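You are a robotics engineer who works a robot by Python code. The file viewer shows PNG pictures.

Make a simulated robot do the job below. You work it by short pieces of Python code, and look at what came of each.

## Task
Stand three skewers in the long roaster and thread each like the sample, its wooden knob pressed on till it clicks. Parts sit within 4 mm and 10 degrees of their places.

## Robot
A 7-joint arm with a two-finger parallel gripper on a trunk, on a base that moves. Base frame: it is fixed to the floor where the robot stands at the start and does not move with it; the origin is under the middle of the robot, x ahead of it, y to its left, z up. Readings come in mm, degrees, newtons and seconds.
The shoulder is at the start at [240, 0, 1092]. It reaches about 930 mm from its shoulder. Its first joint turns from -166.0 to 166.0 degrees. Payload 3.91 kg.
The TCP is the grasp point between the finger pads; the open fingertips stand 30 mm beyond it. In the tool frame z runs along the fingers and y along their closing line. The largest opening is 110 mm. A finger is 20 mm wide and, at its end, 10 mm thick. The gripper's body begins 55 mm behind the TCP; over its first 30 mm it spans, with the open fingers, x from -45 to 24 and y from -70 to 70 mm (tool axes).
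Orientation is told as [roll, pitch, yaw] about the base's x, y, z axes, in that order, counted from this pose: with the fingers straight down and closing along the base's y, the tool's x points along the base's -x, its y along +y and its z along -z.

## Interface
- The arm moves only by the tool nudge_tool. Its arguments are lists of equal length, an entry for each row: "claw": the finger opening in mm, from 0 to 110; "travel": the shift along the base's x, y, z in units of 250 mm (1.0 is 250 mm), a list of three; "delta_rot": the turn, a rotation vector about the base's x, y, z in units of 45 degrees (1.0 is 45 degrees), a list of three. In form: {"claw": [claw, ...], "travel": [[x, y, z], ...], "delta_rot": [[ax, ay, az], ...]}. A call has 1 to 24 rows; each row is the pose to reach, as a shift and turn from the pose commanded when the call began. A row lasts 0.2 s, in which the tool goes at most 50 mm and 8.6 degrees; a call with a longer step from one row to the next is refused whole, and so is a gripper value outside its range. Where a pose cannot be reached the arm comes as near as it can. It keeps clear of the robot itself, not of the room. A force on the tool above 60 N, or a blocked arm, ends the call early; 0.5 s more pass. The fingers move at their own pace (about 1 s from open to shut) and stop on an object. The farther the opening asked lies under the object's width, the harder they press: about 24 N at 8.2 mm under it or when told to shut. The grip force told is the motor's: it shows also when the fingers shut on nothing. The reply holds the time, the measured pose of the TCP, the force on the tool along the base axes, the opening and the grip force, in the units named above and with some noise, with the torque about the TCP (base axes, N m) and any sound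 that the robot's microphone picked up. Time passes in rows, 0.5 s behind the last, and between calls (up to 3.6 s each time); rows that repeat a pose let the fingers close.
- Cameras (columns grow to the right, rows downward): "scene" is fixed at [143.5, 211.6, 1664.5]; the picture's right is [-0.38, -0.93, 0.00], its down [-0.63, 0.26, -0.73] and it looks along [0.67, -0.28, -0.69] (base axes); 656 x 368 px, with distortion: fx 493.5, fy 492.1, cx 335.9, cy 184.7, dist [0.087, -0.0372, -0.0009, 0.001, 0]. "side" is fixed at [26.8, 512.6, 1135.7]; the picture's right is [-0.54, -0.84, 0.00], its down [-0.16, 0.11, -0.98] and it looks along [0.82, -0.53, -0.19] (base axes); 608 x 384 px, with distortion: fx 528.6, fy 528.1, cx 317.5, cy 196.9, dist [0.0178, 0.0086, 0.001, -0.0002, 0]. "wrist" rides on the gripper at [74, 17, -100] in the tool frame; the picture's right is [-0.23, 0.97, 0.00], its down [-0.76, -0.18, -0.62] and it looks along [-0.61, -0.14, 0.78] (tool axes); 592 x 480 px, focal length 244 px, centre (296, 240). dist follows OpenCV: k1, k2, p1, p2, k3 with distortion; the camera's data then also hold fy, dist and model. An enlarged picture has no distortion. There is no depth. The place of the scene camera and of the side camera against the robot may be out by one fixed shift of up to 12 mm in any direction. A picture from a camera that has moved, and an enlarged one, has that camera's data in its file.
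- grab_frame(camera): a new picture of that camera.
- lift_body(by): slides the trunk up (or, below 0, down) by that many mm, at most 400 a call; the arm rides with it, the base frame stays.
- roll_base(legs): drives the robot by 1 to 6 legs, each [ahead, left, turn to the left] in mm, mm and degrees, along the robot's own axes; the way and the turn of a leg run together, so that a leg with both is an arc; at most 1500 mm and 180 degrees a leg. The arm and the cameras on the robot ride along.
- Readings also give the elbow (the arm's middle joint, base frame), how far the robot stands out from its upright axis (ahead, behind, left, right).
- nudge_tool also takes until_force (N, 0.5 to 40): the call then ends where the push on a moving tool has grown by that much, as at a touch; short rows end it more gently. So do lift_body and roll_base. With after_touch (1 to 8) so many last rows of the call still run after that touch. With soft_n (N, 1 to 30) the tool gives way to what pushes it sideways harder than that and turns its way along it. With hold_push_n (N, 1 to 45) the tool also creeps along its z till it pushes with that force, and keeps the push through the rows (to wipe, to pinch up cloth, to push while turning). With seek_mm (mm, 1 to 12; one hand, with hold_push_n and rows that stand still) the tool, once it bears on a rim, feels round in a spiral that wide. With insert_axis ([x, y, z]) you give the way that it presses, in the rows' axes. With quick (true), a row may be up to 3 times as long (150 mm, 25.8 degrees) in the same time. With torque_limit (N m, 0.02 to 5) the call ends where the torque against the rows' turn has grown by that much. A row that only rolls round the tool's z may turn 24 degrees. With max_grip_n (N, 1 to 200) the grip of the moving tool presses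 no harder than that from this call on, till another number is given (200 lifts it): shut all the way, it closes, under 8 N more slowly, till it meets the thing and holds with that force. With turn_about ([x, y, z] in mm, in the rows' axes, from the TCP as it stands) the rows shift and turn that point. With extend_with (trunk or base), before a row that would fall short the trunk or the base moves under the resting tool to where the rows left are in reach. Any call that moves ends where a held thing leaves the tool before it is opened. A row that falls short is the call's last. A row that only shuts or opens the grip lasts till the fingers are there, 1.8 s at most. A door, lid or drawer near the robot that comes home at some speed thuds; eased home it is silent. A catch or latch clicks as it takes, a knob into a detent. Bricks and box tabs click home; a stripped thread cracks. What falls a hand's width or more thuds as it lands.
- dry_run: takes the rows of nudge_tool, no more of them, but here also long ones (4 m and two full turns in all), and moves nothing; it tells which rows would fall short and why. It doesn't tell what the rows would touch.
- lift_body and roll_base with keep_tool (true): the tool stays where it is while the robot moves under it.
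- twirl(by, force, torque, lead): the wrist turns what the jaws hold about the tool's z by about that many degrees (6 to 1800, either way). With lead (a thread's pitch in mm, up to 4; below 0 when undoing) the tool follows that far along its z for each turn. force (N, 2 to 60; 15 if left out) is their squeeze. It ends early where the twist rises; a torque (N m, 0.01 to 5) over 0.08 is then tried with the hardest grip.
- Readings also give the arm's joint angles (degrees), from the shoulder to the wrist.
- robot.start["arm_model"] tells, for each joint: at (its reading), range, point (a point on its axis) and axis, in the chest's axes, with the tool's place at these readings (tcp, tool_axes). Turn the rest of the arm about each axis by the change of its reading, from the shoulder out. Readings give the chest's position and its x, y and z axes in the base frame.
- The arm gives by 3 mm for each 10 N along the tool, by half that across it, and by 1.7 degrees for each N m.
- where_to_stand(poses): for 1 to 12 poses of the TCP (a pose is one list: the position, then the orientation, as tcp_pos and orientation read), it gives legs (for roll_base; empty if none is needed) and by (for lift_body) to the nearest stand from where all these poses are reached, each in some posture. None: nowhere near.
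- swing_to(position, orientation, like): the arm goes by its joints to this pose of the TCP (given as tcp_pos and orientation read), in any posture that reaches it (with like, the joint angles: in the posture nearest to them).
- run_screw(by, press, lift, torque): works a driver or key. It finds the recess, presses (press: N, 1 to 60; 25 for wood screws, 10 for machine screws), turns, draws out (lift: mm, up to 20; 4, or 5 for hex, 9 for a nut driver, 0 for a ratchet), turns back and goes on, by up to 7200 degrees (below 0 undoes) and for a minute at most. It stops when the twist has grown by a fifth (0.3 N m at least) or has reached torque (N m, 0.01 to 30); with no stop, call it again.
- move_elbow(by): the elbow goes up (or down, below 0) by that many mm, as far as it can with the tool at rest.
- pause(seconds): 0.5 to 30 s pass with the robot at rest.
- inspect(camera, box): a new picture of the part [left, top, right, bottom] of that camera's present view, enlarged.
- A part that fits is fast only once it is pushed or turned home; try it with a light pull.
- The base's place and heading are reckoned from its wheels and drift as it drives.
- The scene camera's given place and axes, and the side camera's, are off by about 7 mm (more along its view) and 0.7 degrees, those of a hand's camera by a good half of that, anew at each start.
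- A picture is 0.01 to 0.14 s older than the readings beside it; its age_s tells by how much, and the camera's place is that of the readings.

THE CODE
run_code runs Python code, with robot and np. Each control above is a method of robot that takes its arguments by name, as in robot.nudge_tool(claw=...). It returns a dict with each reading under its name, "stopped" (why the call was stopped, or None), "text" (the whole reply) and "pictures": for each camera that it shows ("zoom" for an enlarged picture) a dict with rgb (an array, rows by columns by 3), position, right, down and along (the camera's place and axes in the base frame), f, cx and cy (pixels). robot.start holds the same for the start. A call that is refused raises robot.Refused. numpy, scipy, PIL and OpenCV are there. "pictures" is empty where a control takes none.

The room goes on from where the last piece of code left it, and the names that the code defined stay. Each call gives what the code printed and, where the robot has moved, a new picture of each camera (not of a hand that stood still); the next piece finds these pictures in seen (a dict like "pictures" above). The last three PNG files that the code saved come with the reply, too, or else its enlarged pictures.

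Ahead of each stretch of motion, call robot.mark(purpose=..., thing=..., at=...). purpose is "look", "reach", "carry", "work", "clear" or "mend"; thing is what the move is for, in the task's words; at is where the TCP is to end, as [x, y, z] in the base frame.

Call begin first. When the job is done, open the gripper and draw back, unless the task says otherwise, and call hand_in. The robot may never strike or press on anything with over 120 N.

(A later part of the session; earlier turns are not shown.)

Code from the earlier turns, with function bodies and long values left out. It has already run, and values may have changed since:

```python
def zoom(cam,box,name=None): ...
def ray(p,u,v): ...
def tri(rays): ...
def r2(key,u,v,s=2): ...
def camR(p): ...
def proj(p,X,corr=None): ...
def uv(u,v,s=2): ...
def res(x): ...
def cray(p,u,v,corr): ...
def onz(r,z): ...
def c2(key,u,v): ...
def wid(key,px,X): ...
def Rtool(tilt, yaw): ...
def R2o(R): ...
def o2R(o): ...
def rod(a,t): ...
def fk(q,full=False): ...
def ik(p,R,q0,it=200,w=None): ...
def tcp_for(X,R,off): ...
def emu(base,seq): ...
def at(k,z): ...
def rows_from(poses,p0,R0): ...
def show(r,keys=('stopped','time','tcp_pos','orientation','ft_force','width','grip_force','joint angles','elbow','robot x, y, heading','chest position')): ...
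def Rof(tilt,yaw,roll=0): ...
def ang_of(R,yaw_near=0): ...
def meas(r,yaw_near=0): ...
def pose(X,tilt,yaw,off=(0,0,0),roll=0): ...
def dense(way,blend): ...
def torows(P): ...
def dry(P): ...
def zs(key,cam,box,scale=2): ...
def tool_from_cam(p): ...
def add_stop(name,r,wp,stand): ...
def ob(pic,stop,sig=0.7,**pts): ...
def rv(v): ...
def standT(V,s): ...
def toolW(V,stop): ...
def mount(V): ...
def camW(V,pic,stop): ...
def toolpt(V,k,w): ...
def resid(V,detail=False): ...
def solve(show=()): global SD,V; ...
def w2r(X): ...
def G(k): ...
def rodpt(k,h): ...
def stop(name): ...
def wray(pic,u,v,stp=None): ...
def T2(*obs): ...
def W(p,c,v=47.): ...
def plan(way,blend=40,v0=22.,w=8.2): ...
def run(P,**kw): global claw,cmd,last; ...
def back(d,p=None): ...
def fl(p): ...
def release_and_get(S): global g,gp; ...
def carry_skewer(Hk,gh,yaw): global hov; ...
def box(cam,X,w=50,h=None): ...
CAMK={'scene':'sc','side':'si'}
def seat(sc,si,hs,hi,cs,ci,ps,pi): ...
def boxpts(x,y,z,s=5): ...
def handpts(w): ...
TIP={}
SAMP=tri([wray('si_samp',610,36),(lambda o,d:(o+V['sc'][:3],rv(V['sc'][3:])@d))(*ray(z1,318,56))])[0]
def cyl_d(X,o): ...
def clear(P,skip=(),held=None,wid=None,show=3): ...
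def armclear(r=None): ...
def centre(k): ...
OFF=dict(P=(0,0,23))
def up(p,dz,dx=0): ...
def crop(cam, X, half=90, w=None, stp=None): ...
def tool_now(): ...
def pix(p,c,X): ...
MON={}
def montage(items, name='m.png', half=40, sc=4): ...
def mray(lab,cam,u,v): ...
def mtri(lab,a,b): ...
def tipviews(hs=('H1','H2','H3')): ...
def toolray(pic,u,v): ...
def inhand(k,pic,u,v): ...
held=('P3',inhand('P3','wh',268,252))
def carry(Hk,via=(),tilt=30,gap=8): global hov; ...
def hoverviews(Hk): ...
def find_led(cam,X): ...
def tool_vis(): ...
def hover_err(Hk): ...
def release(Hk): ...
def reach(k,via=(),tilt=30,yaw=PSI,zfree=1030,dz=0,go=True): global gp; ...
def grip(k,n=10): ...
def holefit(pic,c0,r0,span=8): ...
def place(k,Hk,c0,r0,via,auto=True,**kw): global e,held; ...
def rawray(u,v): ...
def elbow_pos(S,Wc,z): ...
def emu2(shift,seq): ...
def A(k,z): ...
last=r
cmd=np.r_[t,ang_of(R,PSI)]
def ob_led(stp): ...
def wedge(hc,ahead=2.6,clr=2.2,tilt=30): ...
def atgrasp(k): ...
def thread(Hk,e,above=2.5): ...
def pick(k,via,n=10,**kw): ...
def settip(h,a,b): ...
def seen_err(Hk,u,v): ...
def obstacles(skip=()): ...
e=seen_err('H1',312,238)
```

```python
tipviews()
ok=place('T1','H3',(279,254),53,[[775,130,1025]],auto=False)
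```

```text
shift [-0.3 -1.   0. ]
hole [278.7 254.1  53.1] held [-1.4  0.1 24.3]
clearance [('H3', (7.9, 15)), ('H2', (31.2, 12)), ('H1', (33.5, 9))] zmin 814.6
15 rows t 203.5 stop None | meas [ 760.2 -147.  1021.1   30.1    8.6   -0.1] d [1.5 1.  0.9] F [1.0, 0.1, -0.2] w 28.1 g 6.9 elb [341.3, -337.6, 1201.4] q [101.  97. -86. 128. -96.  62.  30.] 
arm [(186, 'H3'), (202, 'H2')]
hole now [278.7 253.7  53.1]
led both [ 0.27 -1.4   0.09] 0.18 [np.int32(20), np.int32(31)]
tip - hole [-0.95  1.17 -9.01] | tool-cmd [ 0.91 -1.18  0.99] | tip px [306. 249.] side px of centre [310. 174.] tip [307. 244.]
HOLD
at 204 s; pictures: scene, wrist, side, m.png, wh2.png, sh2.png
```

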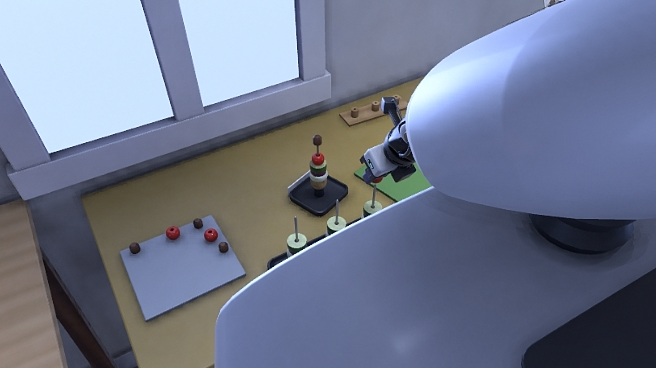

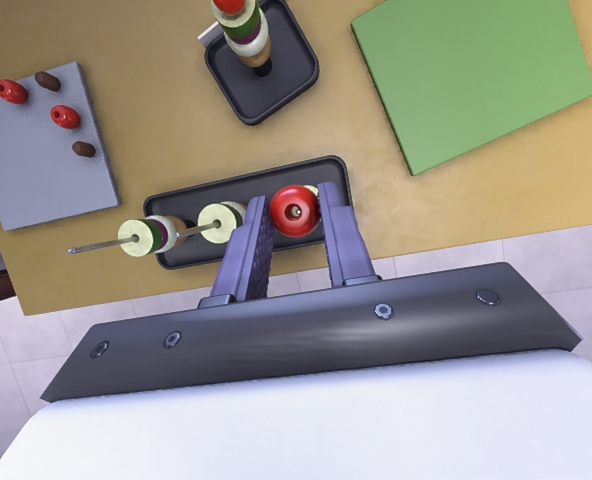

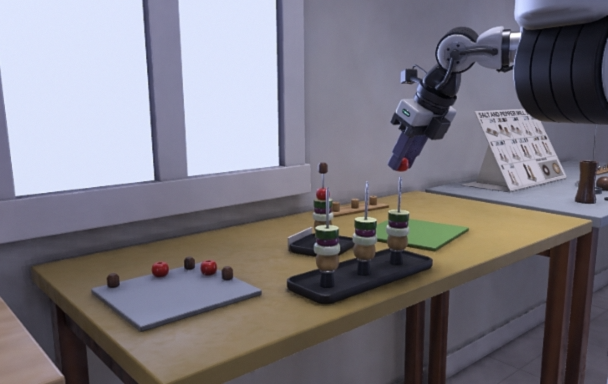

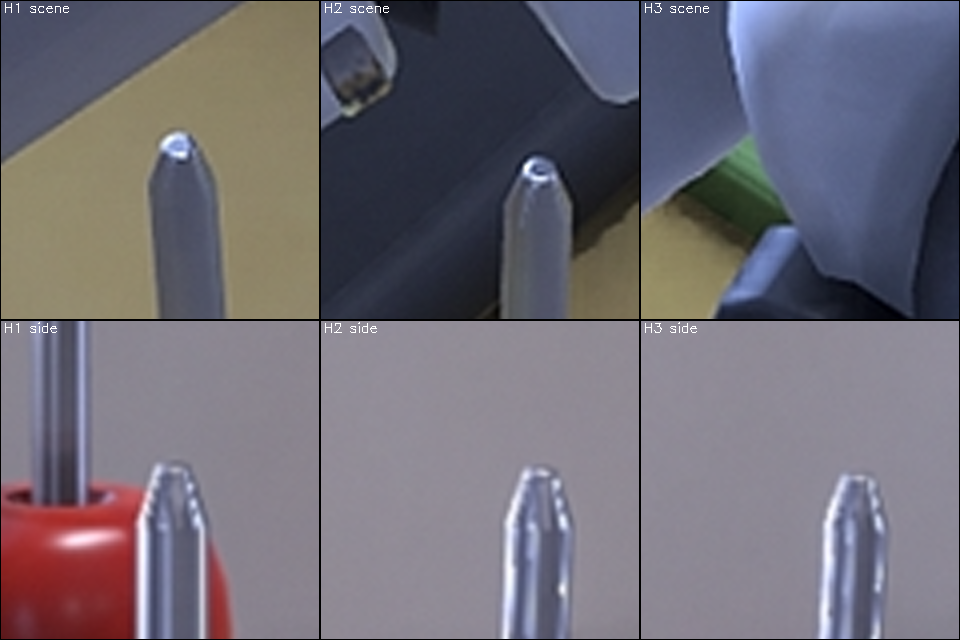

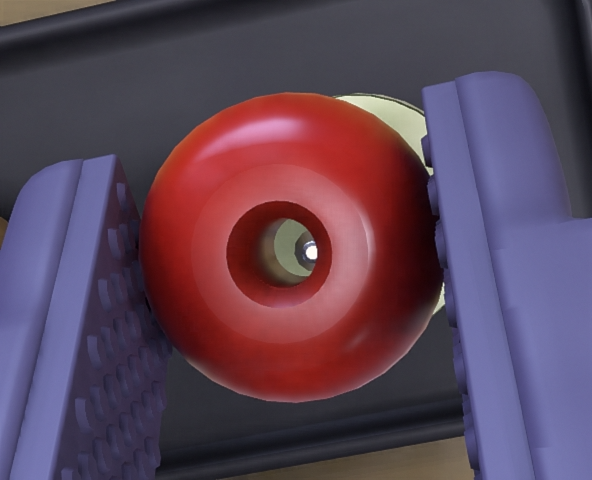

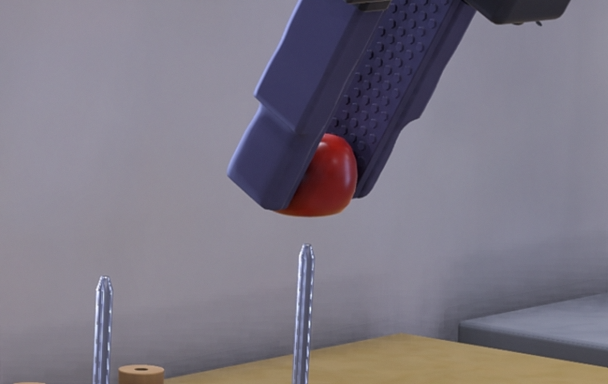

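```python
settip('H1',(177,145),(171,468))
e=seen_err('H3',312,252)
if thread('H3',e,above=2):
    zs('sh3','side',box('side',G('H2')+[0,0,75],180),1)
    release('H3')
    pick('T2',[[850,130,1025]],zfree=1035,n=8)
```

```text
H1 [747.3  32.5 977.8] [  0.5  -1.3 144.7] 0.09
led both [ 0.27 -1.4   0.09] 0.18 [np.int32(20), np.int32(31)]
seen tip - est [-0.32 -0.69  0.  ] err [-1.27  0.49 -9.01]
5 rows t 204.9 stop None | meas [ 757.3 -147.3  998.7   30.1    8.6    0. ] d [-0.2  0.2  0.5] F [0.2, -0.2, 0.5] w 28.1 g 6.9 elb [341.5, -338.4, 1189.1] q [ 101.   96.  -89.  128. -100.   61.   31.] 
4 rows t 206.0 stop None | meas [ 759.8 -146.4  948.    30.1    8.6   -0.1] d [-1.5 -1.2  0.5] F [0.7, -0.8, -0.9] w 28.1 g 6.5 elb [345.7, -341.0, 1166.0] q [ 100.   92.  -96.  128. -108.   58.   32.] 
1 rows t 206.6 stop None | meas [ 759.8 -146.5  948.1   30.1    8.6   -0.1] d [-1.5 -1.3  0.6] F [0.1, -0.1, 0.0] w 41.1 g 0.1 elb [345.7, -341.0, 1166.0] q [ 100.   92.  -96.  128. -108.   58.   32.] {'mean force': [-0.02, 0.13, -0.04]}
clearance [('H3C3', (12.4, 1)), ('H3', (13.8, 2)), ('K2', (14.3, 18))] zmin 812.1
18 rows t 210.7 stop None | meas [933.7 256.5 842.   30.1   8.6  -0.1] d [-1.5 -1.1 -1.1] F [-1.0, 0.1, 0.3] w 41.1 g 0.1 elb [679.5, -67.5, 1128.4] q [  26.   88. -108.   88. -122.   60.   73.] 
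arm [(47, 'H1'), (84, 'H2')]
led one [False, True] [-0.01  0.21 -0.23]
part in tool [ 0.1 -0.9 23.3] plan [-1.5  0.  24. ] apex z 810.7
1 rows t 212.2 stop None | meas [933.7 256.6 842.3  30.1   8.6  -0.1] d [-1.5 -1.  -0.8] F [0.3, -0.8, -0.2] w 27.3 g 6.2 elb [679.5, -67.5, 1128.4] q [  26.   88. -108.   88. -122.   60.   73.] {'mean force': [0.06, -0.07, 0.05]}
at 212 s; pictures: scene, wrist, side, sh3.png, wh.png
```

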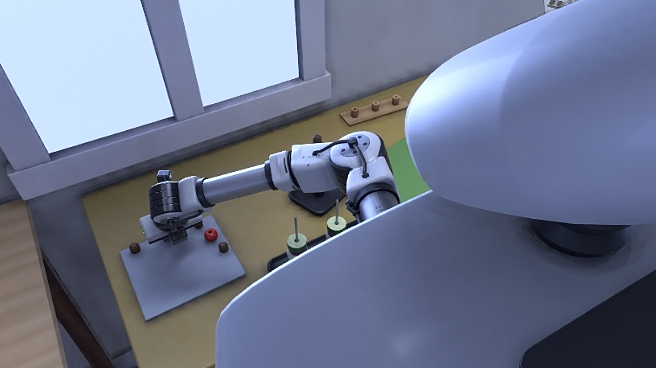

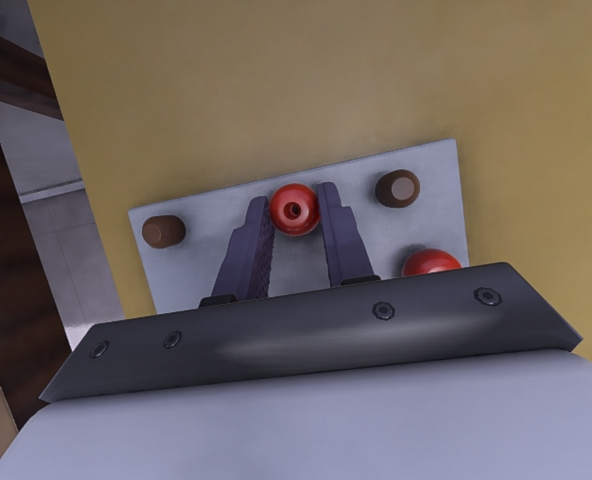

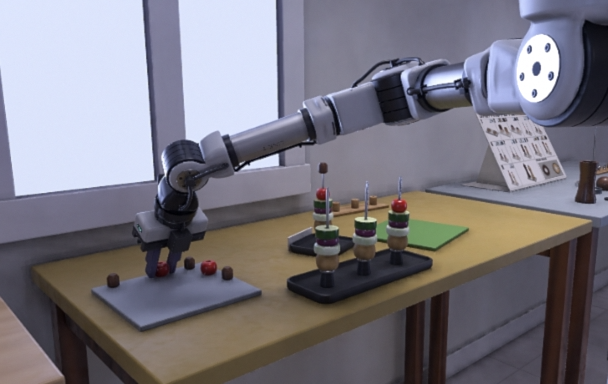

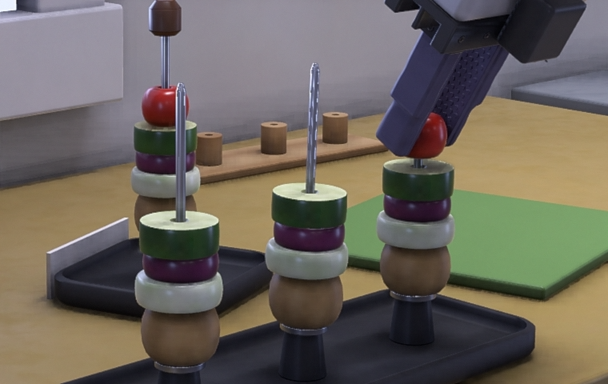

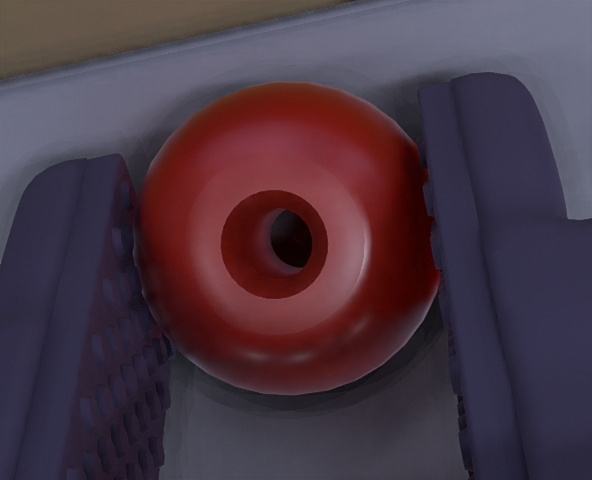

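```python
cmd[:2]-=0.5
tipviews(('H1','H2'))
ok=place('T2','H2',(274,244),53,[[830,110,1025]],auto=False)
```

```text
shift [ 0.3 -1.   0. ]
hole [273.9 244.   53.9] held [-0.  -0.  23.8]
clearance [('H2', (7.9, 14)), ('K2', (21.8, 1)), ('T3', (33.7, 1))] zmin 815.6
14 rows t 215.5 stop None | meas [ 745.1  -60.  1018.5   30.1    8.6   -0.1] d [-0.1 -0.1 -0.5] F [-0.6, 0.1, -0.1] w 27.3 g 6.2 elb [386.7, -331.7, 1222.8] q [  93.  101.  -86.  136. -102.   63.   48.] 
arm [(186, 'H2'), (200, 'H3')]
hole now [274.  243.9  53.9]
led both [ 0.42 -0.1   1.02] 0.06 [np.int32(16), np.int32(33)]
tip - hole [-0.63  1.31 -8.31] | tool-cmd [ 0.6  -1.31  0.29] | tip px [300. 239.] side px of centre [309. 174.] tip [305. 246.]
HOLD
at 215 s; pictures: scene, wrist, side, m.png, wh2.png, sh2.png
```

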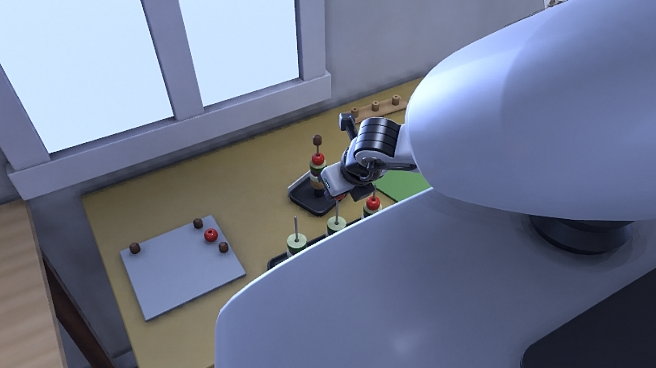

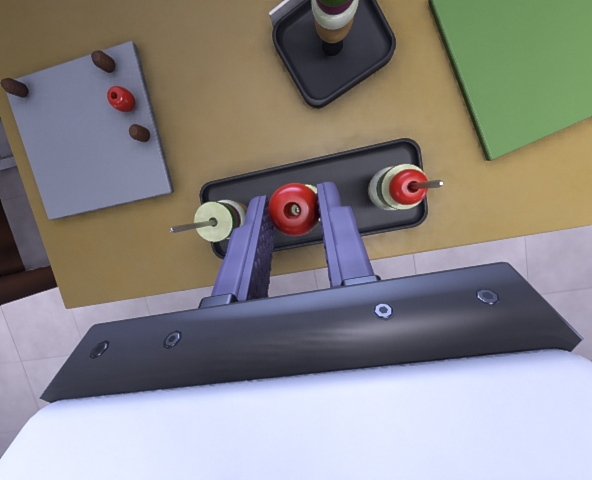

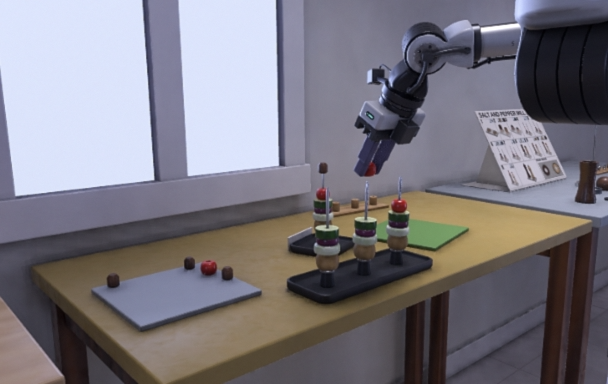

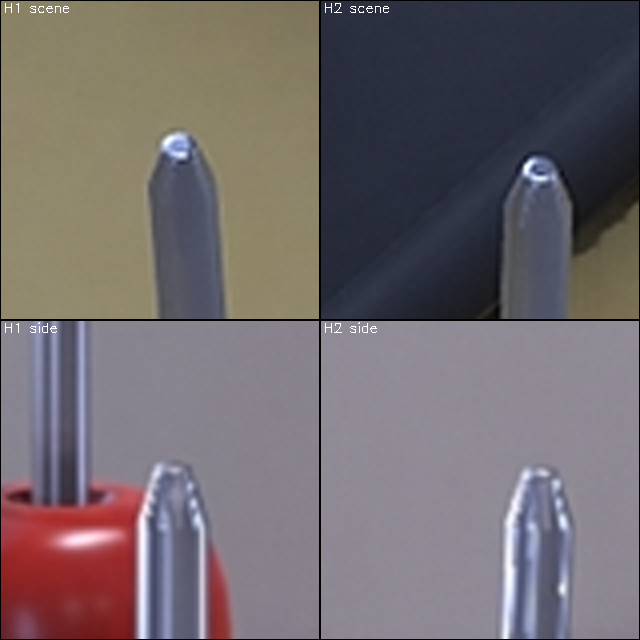

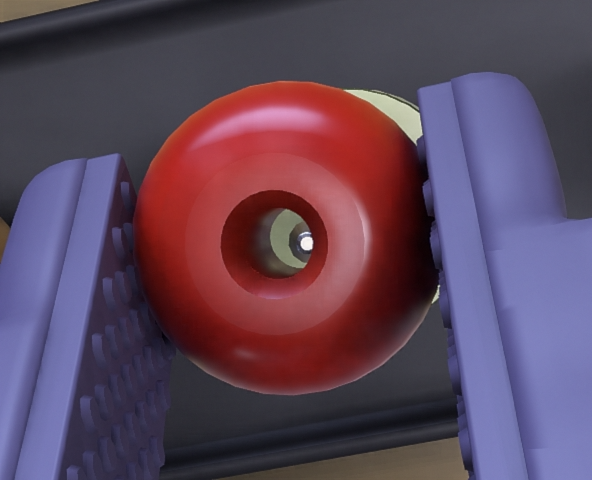

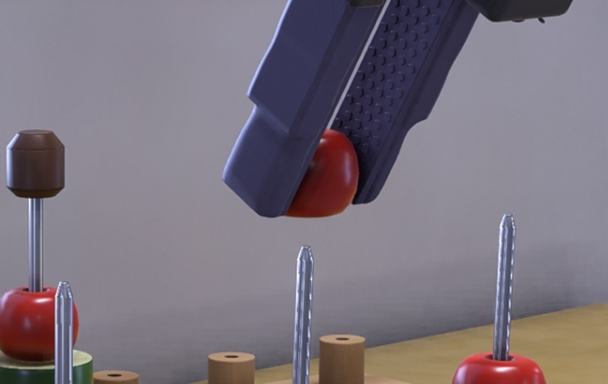

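```python
e=seen_err('H2',306,243)
if thread('H2',e,above=1.5):
    zs('sh3','side',box('side',G('H2')+[0,0,75],180),1)
    release('H2')
    pick('T3',[[850,130,1020]],zfree=1035,n=8,yaw=-20)
```

```text
led both [ 0.42 -0.1   1.02] 0.06 [np.int32(16), np.int32(33)]
seen tip - est [-0.48 -0.62  0.  ] err [-1.11  0.69 -8.31]
5 rows t 216.8 stop None | meas [744.9 -59.5 998.1  30.1   8.6  -0.2] d [ 0.8 -0.3  0.4] F [-0.2, -0.5, -0.3] w 27.3 g 6.4 elb [388.6, -330.4, 1215.9] q [  93.  100.  -90.  137. -106.   62.   50.] 
4 rows t 218.0 stop None | meas [747.5 -53.8 947.2  30.1   8.6  -0.1] d [0.4 2.4 0.7] F [0.2, 0.4, -0.5] w 27.3 g 7.1 elb [405.2, -330.8, 1190.7] q [  90.   96.  -98.  137. -116.   60.   53.] 
1 rows t 218.8 stop None | meas [747.5 -53.8 947.2  30.1   8.6  -0.1] d [0.4 2.4 0.7] F [0.6, 0.1, 0.2] w 41.7 g 0.1 elb [405.2, -330.8, 1190.7] q [  90.   96.  -98.  136. -116.   60.   53.] {'mean force': [0.03, 0.08, 0.05]}
clearance [('K3', (4.9, 15)), ('H2C2', (11.4, 1)), ('H2', (13.7, 2))] zmin 812.2
15 rows t 222.2 stop None | meas [895.3 188.  844.5  30.1 -20.1  -0.1] d [-0.8  0.7  1.3] F [-1.0, 0.4, -1.0] w 41.7 g 0.0 elb [672.9, -92.5, 1141.5] q [  31.   90. -110.   97. -124.   75.  103.] 
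arm [(46, 'H1'), (85, 'H2')]
led none
part in tool [-2.2  0.2 25.3] plan [-1.5  0.  24. ] apex z 813.6
1 rows t 223.6 stop None | meas [895.3 188.  844.5  30.1 -20.1  -0.1] d [-0.8  0.7  1.3] F [0.4, 0.8, -0.4] w 29.6 g 6.5 elb [672.9, -92.5, 1141.5] q [  31.   90. -110.   97. -124.   75.  103.] {'mean force': [-0.03, -0.02, -0.18]}
at 224 s; pictures: scene, wrist, side, sh3.png, wh.png
```

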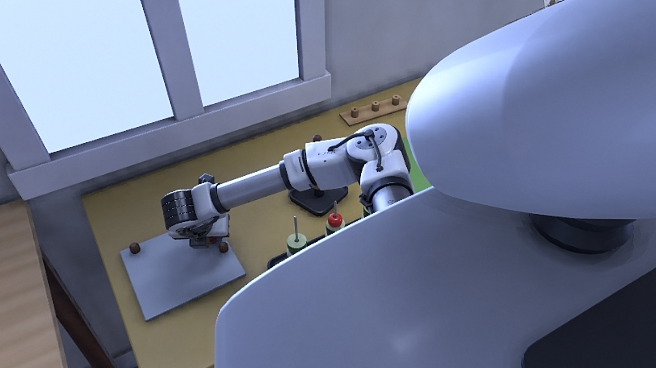

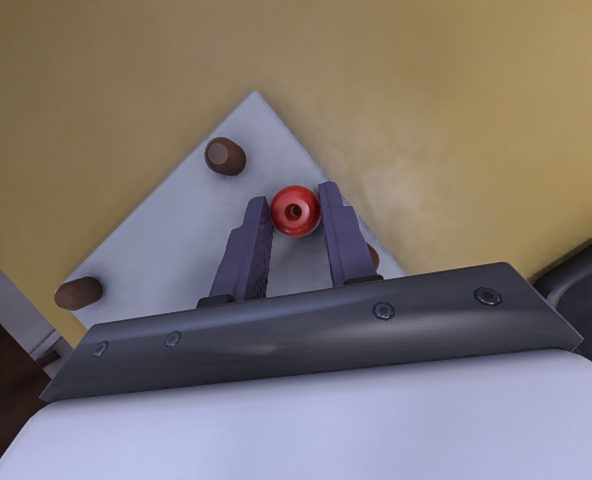

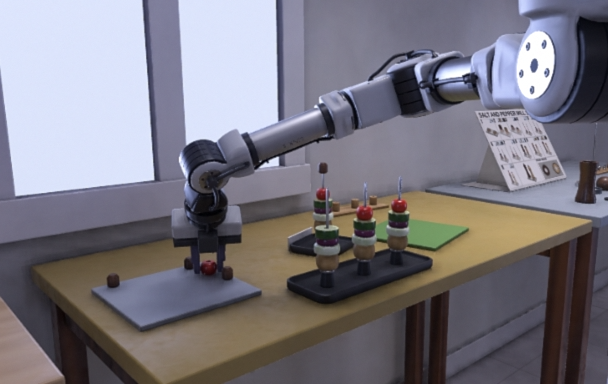

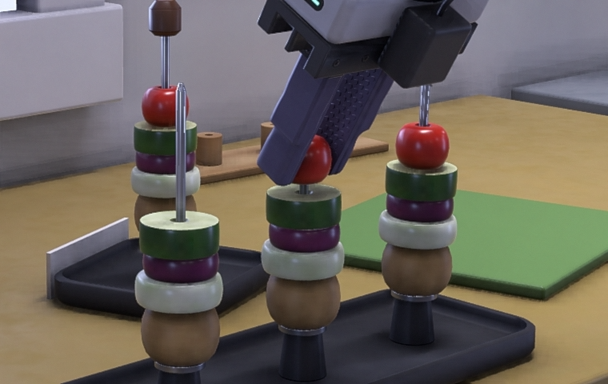

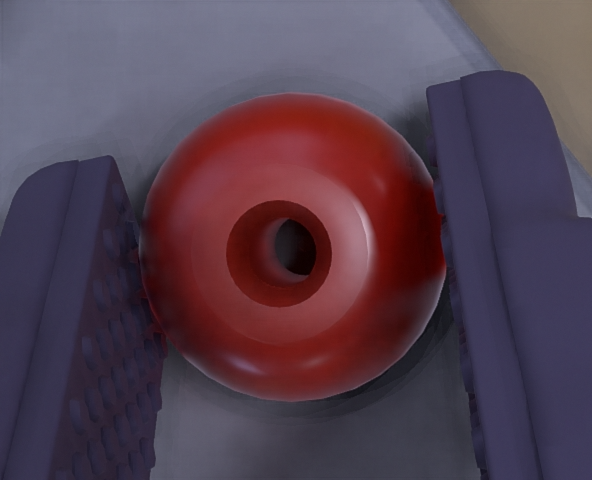

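```python
ok=place('T3','H1',(279,253),53,[[815,110,1015]],auto=False)
tipviews()
```

```text
shift [0.2 0.1 0. ]
hole [278.5 253.3  53.1] held [-2.  -0.1 25.4]
clearance [('H1', (7.8, 11)), ('K3', (8.1, 1)), ('K2', (17.6, 1))] zmin 813.1
11 rows t 226.3 stop None | meas [ 736.5   30.4 1021.4   30.2    8.6   -0.1] d [-0.  -0.3  0.1] F [-0.1, 0.3, -1.1] w 29.2 g 6.5 elb [465.7, -298.6, 1248.7] q [  80.  105.  -87.  140. -106.   67.   67.] 
arm [(185, 'H1'), (200, 'H2')]
hole now [278.6 253.4  53.2]
led both [0.03 0.3  0.2 ] 0.09 [np.int32(12), np.int32(37)]
tip - hole [-0.29  0.43 -8.11] | tool-cmd [ 0.22 -0.43  0.07] | tip px [311. 243.] side px of centre [307. 176.] tip [307. 251.]
HOLD
at 226 s; pictures: scene, wrist, side, wh2.png, sh2.png, m.png
```

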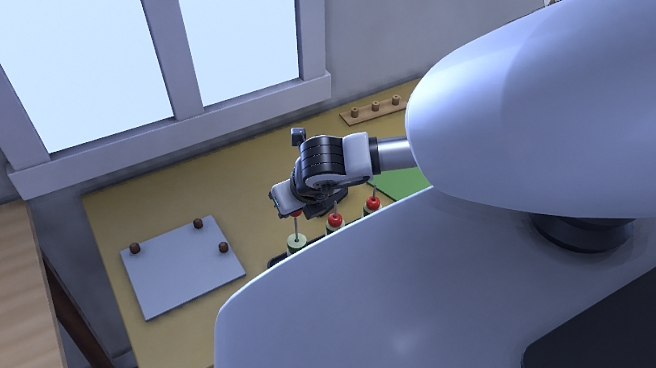

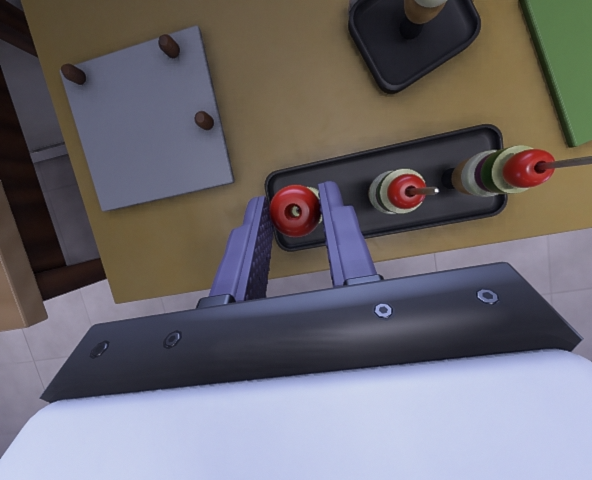

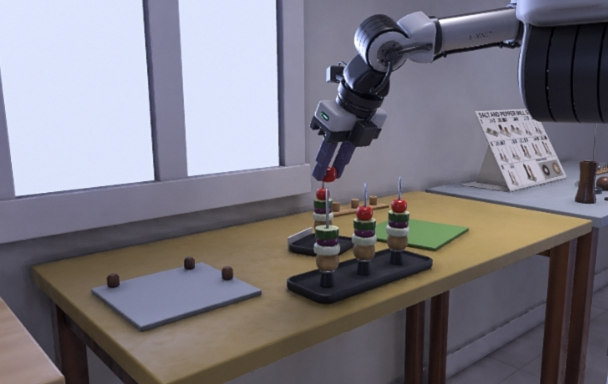

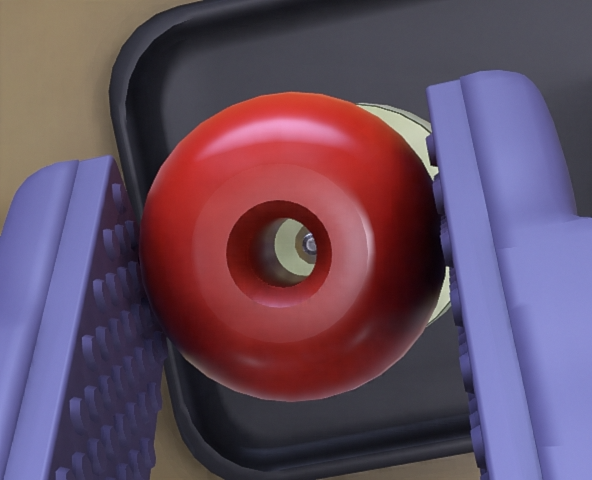

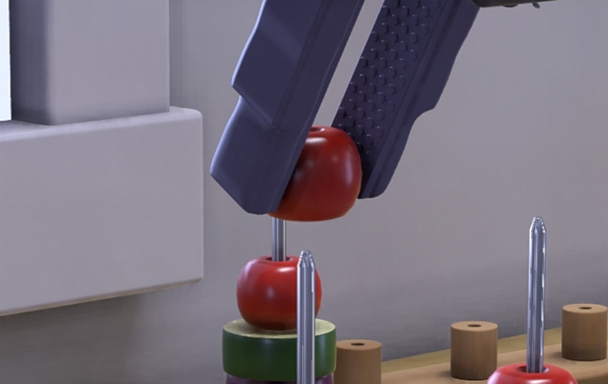

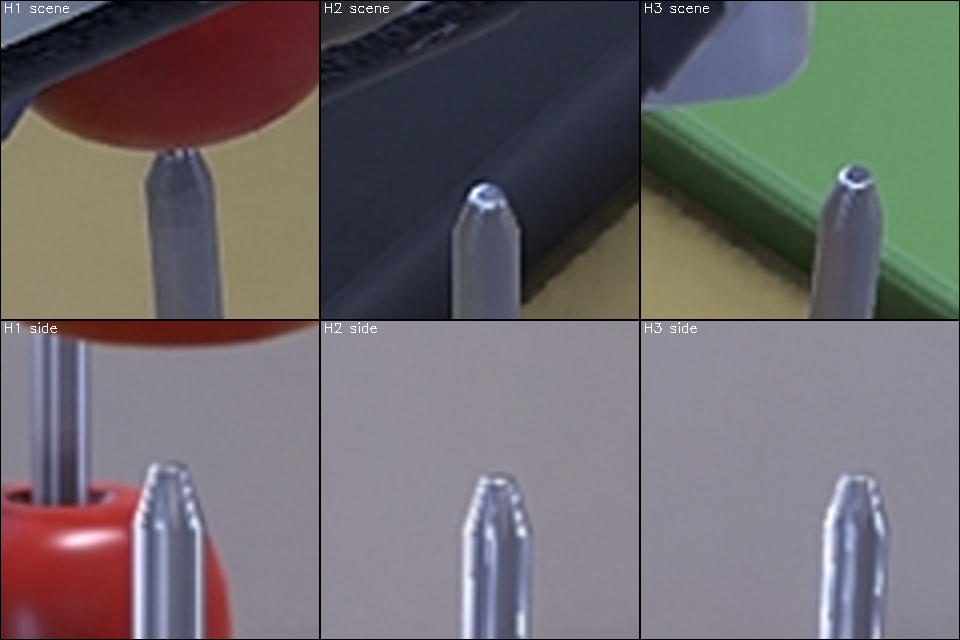

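```python
settip('H2',(484,196),(497,479));settip('H3',(854,177),(858,478))
e=seen_err('H1',311,244)
OFF['K']=(0,0,21)
if thread('H1',e,above=1.5):
    zs('sh3','side',box('side',G('H2')+[0,0,75],180),1)
    release('H1')
    pick('K3',[[815,110,1005]],zfree=1025,n=200,tilt=0)
```

```text
H2 [756.  -53.4 977.9] [ -4.    1.6 144.7] 0.0
H3 [ 769.6 -146.5  977.7] [ -3.8  -2.4 144.6] 0.02
led both [0.03 0.3  0.2 ] 0.09 [np.int32(12), np.int32(37)]
seen tip - est [-0.07 -0.    0.  ] err [-0.36  0.42 -8.11]
5 rows t 227.7 stop None | meas [ 737.2   32.6 1000.3   30.1    8.6   -0.1] d [1.1 1.4 0.1] F [1.0, -0.8, 0.1] w 29.2 g 7.1 elb [474.4, -300.6, 1237.6] q [  79.  103.  -90.  141. -110.   66.   68.] 
4 rows t 228.9 stop None | meas [735.8  31.3 950.3  30.1   8.6  -0.1] d [ 0.2 -1.2  1.3] F [-0.1, 0.6, 0.0] w 29.2 g 6.5 elb [483.0, -304.5, 1202.8] q [  77.   99.  -99.  141. -120.   66.   71.] 
1 rows t 229.7 stop None | meas [736.   31.3 950.1  30.1   8.6  -0.1] d [ 0.4 -1.2  1.1] F [0.0, 0.0, -0.2] w 41.5 g 0.0 elb [483.0, -304.5, 1202.8] q [  77.   99.  -99.  141. -120.   66.   71.] {'mean force': [0.07, -0.24, 0.17]}
clearance [('H1', (13.8, 3)), ('H1C1', (14.0, 1)), ('H1O3', (30.0, 1))] zmin 811.2
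13 rows t 232.8 stop None | meas [863.1 167.3 843.3   0.1   8.8  -0.3] d [-0.9  1.8  2.1] F [-0.7, -0.3, -0.5] w 32.1 g 0.0 elb [663.7, -113.6, 1152.4] q [  34.   92. -108.   88.  -88.   73.   52.] 
arm [(58, 'H1'), (82, 'H2')]
led one [False, True] [-0.45 -0.68 -0.88]
part in tool [ 0.6  0.3 22.4] plan [ 0  0 21] apex z 812.5
1 rows t 233.5 stop None | meas [863.1 167.4 843.3   0.1   8.8  -0.3] d [-0.9  1.9  2.1] F [0.9, 1.3, -0.1] w 19.4 g 24.5 elb [663.7, -113.6, 1152.4] q [  34.   92. -108.   88.  -88.   73.   52.] {'mean force': [0.04, 0.0, -0.17]}
at 234 s; pictures: scene, wrist, side, sh3.png, wh.png
```

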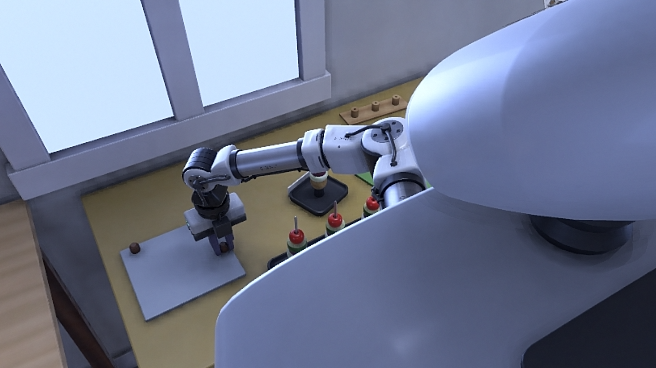

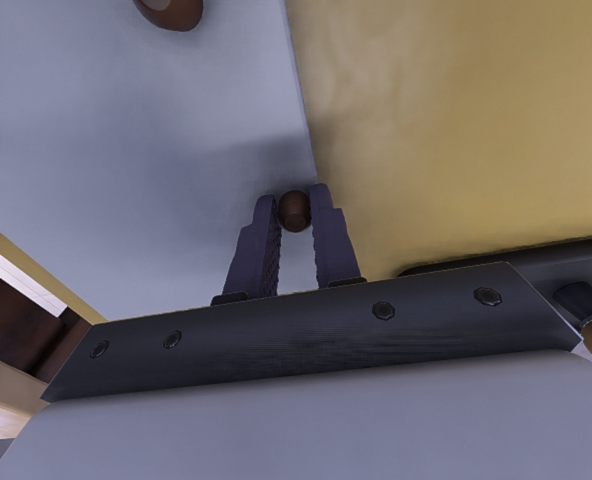

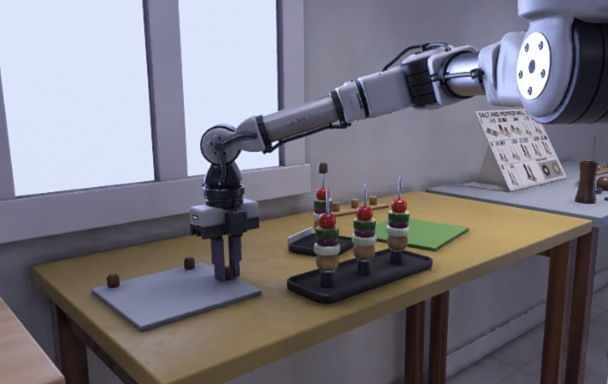

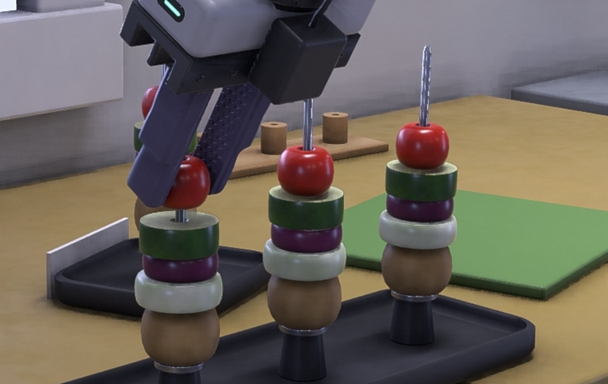

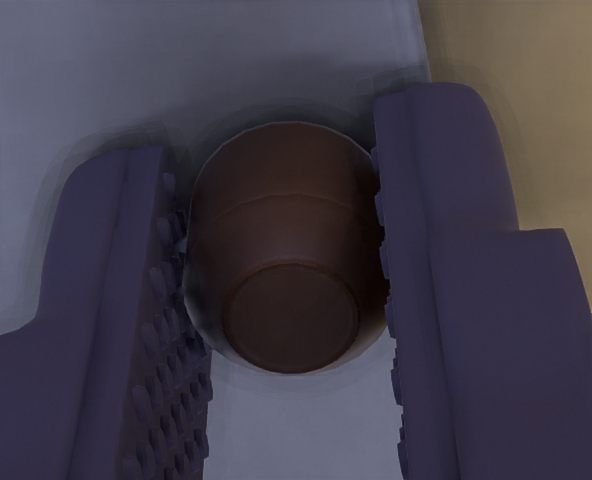

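```python
def place_knob(k,Hk,uvtop,via):
    global held
    t,R=tool_vis();o,d=toolray('wh',*uvtop);X=onz((t+R@o,R@d),G(k)[2]);print('shift',(X-G(k)).round(1))
    held=(k,R.T@(X-[0,0,11.5]-t));print(held)
    carry(Hk,via=via,tilt=0,gap=7)
    zs('wh2','wrist',[246,150,346,250],1)
    e=hover_err_k(Hk)
    montage([(Hk,cam,TIP[Hk]+[0,0,12]) for cam in('scene','side')],half=75,sc=4)
    t,R=tool_vis();c=t+R@held[1]
    for cam in('scene','side'):
        p,o,sc,t0=MON[Hk,cam]
        print(cam,{n:((pix(p,CAMK[cam],X)-o+0.5)*sc-0.5+t0).round().tolist() for n,X in(('tip',TIP[Hk]),('top',c+[0,0,11.5]),('bottom',c-[0,0,11.5]))})
    return e
def hover_err_k(Hk):
    t,R=tool_vis();c=t+R@held[1];e=TIP[Hk]-(c-[0,0,11.5]);print('tip - hole',e.round(2),'tool-cmd',(t-cmd[:3]).round(2));return e
e=place_knob('K3','H3',(291,317),[[810,80,1025]])
```

```text
led one [False, True] [-0.4  -0.47 -0.96]
shift [-0.8  0.5  0. ]
('K3', array([-0.19098696, -0.03156667, 22.25985469]))
clearance [('H3', (6.7, 14)), ('H2', (32.7, 10)), ('H3T1', (47.6, 14))] zmin 813.0
14 rows t 236.7 stop None | meas [ 770.  -147.1 1018.3    0.1    8.8   -0.3] d [ 0.2 -0.6 -0.2] F [-0.1, 0.2, 0.1] w 19.3 g 23.6 elb [449.7, -308.5, 1240.2] q [ 83. 104. -90. 108. -77.  86.  24.] 
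arm [(186, 'H3'), (201, 'H2')]
led both [ 0.16 -0.17  1.08] 0.18 [np.int32(19), np.int32(30)]
tip - hole [-1.06  1.26 -8.31] tool-cmd [ 0.99 -1.17  1.31]
led both [ 0.16 -0.17  1.08] 0.18 [np.int32(19), np.int32(30)]
scene {'tip': [293.0, 416.0], 'top': [324.0, 102.0], 'bottom': [307.0, 324.0]}
side {'tip': [898.0, 456.0], 'top': [913.0, 47.0], 'bottom': [904.0, 346.0]}
at 237 s; pictures: scene, wrist, side, wh2.png, m.png
```

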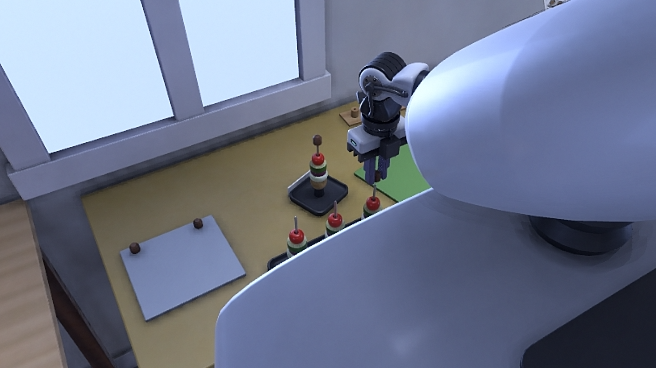

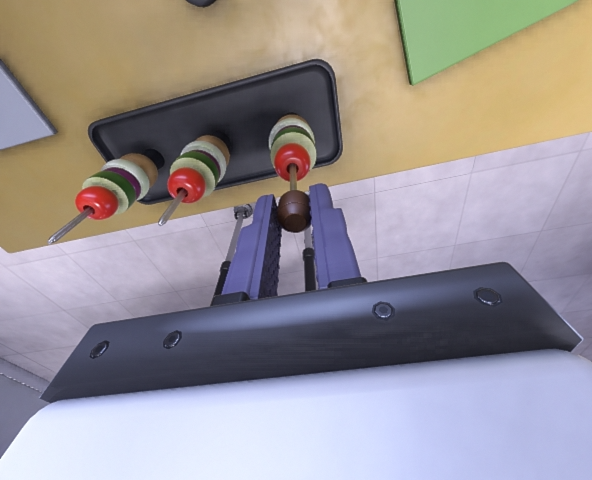

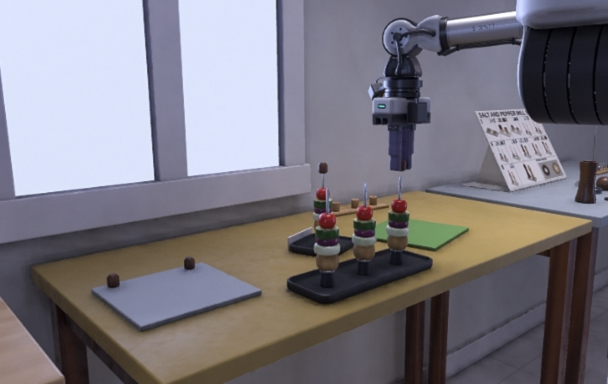

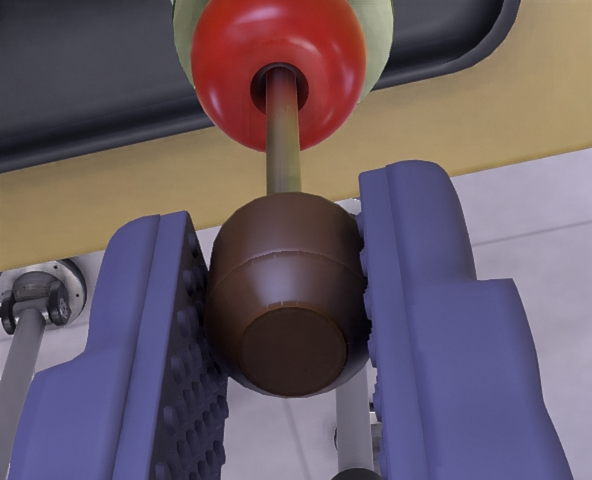

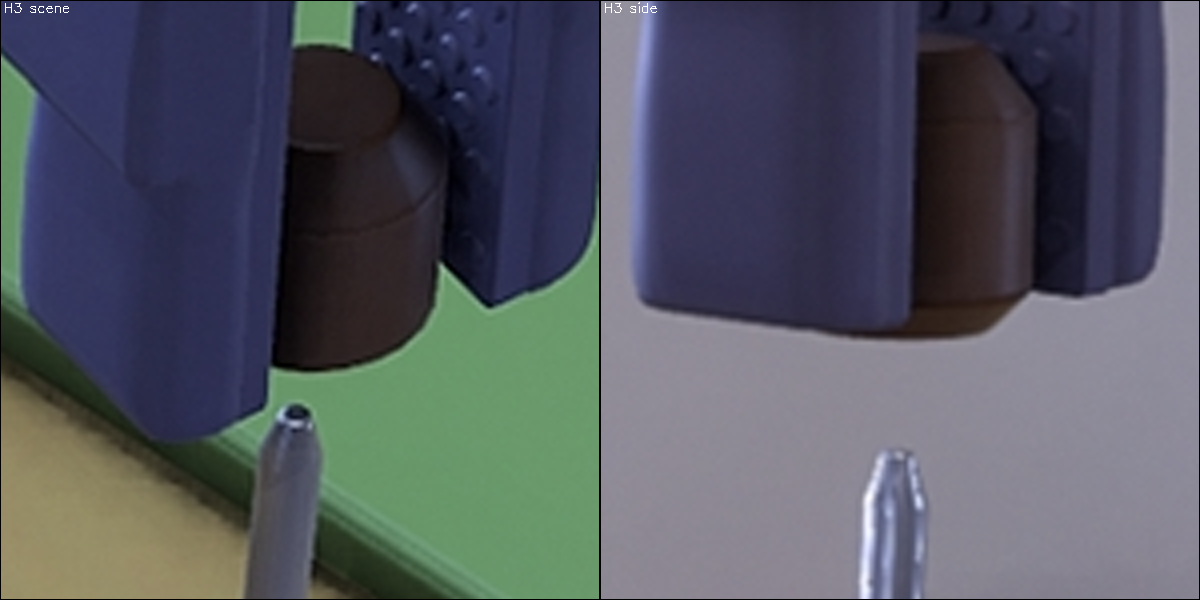

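```python
top,e_=mtri('H3',(324,96),(909,45));tip,e2=mtri('H3',(294,416),(896,455));print(top.round(1),e_,tip.round(1),e2,(tip-top).round(1))
def engage(Hk,top,tip):
    global ktop0,kcmd0
    ktop0=top.copy();kcmd0=cmd.copy()
    t=cmd.copy();t[:2]+=(tip-top)[:2]*0.85;gap=top[2]-22-tip[2]
    a=up(t,-gap+3);b=up(t,-gap-7)
    return run(plan([W(a,0,4),W(b,0,4)],v0=4,blend=1),until_force=4)
r=engage('H3',top,tip)
def kview(Hk):
    montage([(Hk,cam,np.r_[G(Hk)[:2],970]) for cam in('scene','side')],half=100,sc=3)
kview('H3')
```

```text
[ 771.1 -147.9 1009.2] 0.05 [ 769.5 -146.4  977.8] 0.13 [ -1.6   1.4 -31.3]
5 rows t 238.1 stop None | meas [ 767.6 -145.7 1003.7    0.1    8.8   -0.3] d [-0.8 -0.4  1.5] F [-0.3, -0.1, -0.1] w 19.3 g 24.3 elb [447.7, -309.8, 1234.2] q [ 83. 103. -91. 109. -78.  84.  24.]
at 238 s; pictures: scene, wrist, side, m.png
```

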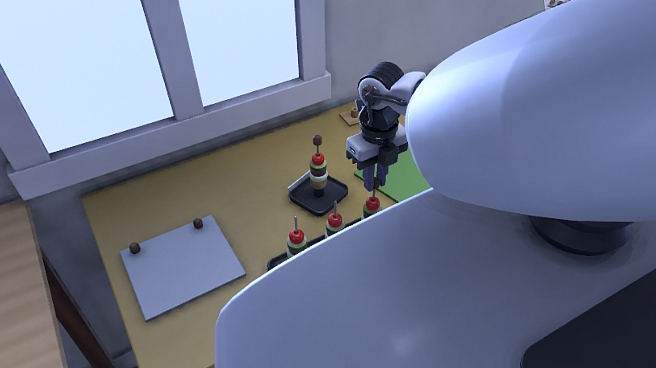

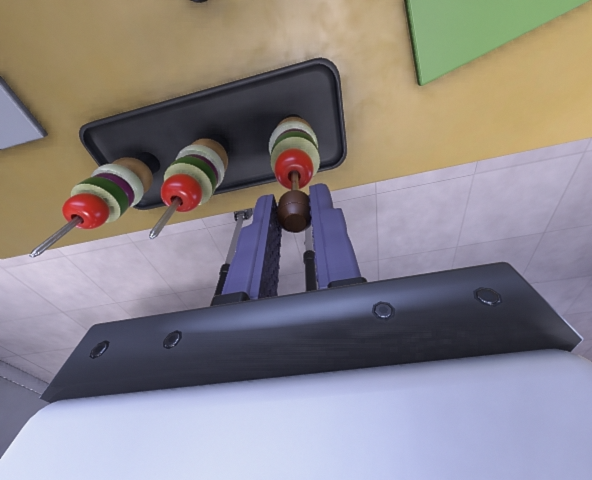

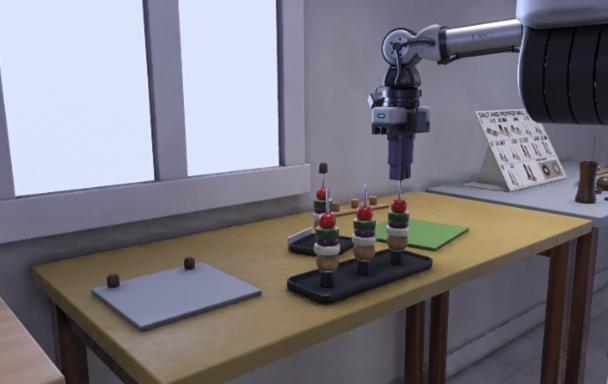

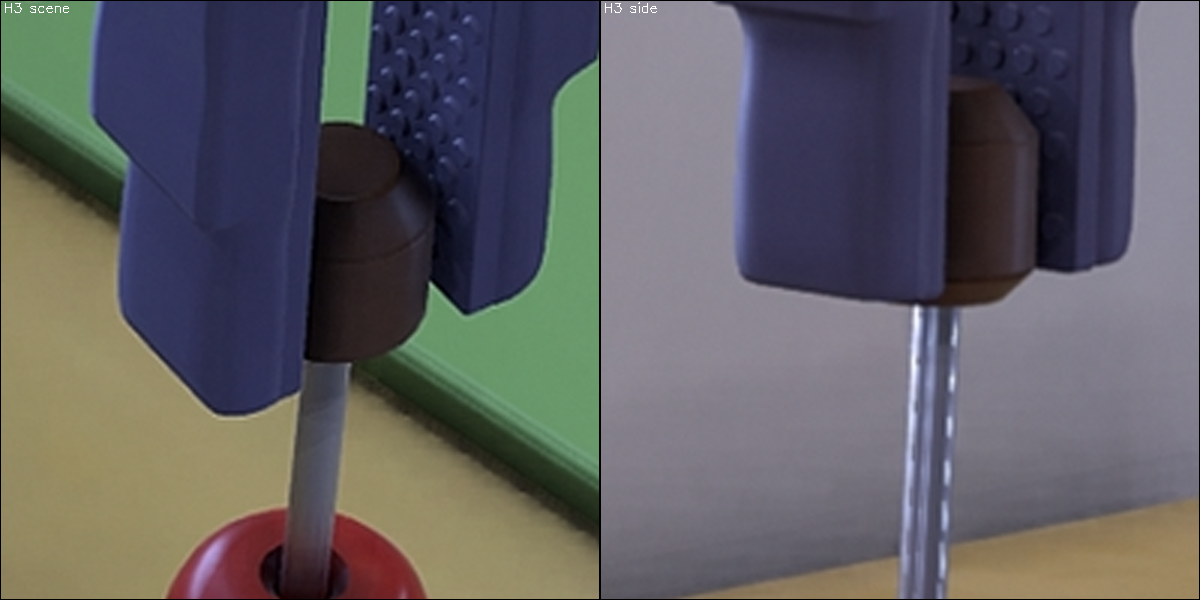

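```python
def press(Hk,F=24,over=8):
    ztop=ktop0[2]+(cmd[2]-kcmd0[2]);need=ztop-987.3;print('need',round(need,1))
    t=cmd.copy();t[:2]+=(G(Hk)-TIP[Hk])[:2]
    robot.mark(purpose='work',thing='wooden knob',at=fl(up(t,-need)))
    r=run(plan([W(up(t,-3),0,3),W(up(t,-need-over),0,2)],v0=4,blend=0.5),until_force=F)
    print(r['text'].split('chest axes')[1].split('\n',1)[1:]);return r
r=press('H3')
kview('H3')
```

```text
need 5.5
6 rows t 239.7 stop None | meas [ 771.9 -141.5  994.5    0.3    8.7   -0.4] d [-0.4  1.4  5.9] F [-0.8, 0.0, 14.5] w 19.5 g 23.6 elb [454.1, -313.3, 1229.6] q [ 82. 103. -92. 109. -79.  84.  25.] {'heard': 'snap'}
['heard: snap']
at 240 s; pictures: scene, wrist, side, m.png
```

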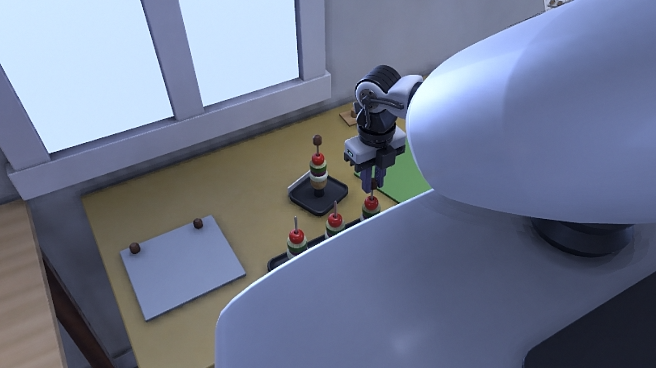

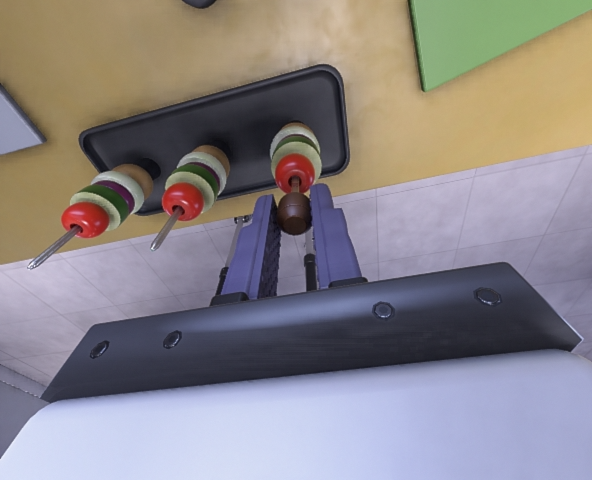

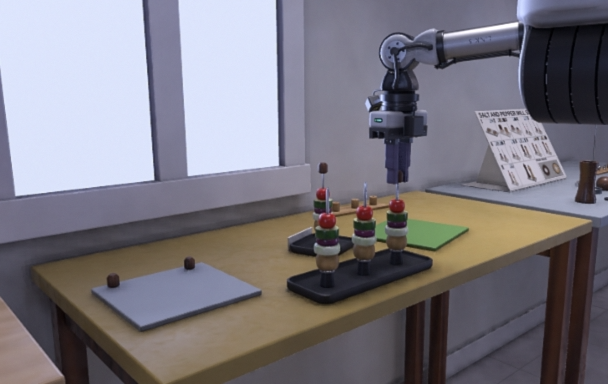

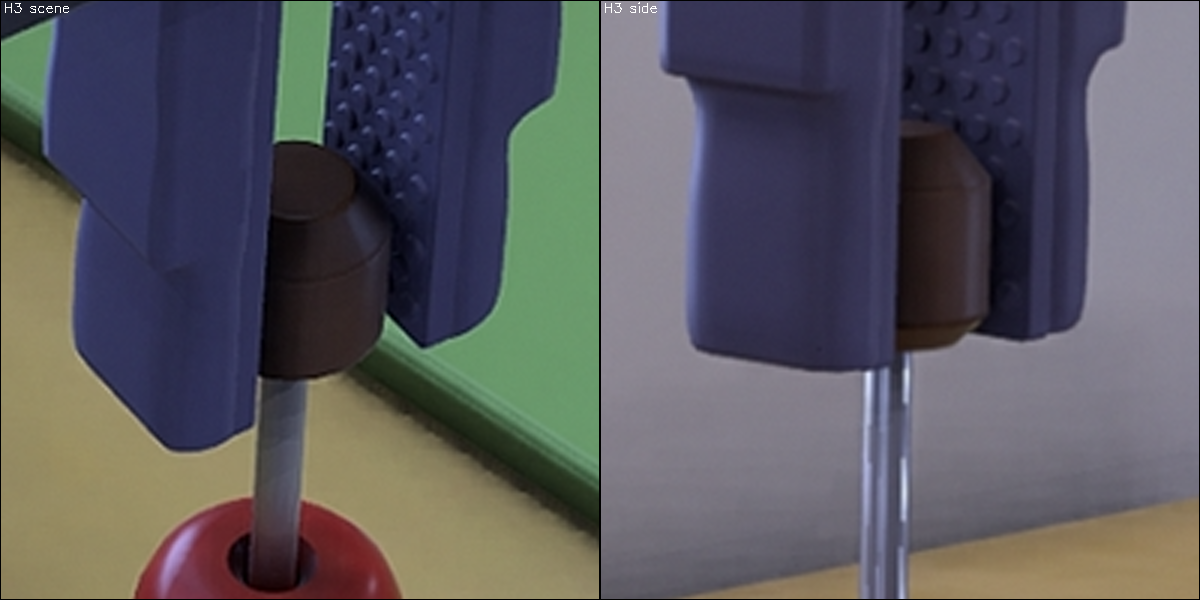

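```python
top,e_=mtri('H3',(299,180),(896,129));print('knob top',top.round(1),e_,'sample',w2r(SAMP).round(1))
def pull(Hk):
    global zrest
    zrest=cmd[2]+last['ft_force'][2]*0.3
    t=cmd.copy();t[2]=zrest+3.2
    robot.mark(purpose='work',thing='wooden knob',at=fl(t))
    r=run(plan([W(t,0,3)],v0=3))
    zs('sh3','side',box('side',G(Hk)+[0,0,75],130,100),2)
pull('H3')
```

```text
knob top [ 773.3 -142.8  987.8] 0.09 sample [950.  -91.8 987.3]
3 rows t 240.6 stop None | meas [ 771.7 -142.3  995.2    0.1    8.7   -0.3] d [-0.6  0.6 -1. ] F [0.2, -0.2, -1.1] w 19.4 g 23.5 elb [455.2, -308.6, 1232.0] q [ 82. 103. -92. 109. -79.  84.  25.]
at 241 s; pictures: scene, wrist, side, sh3.png
```

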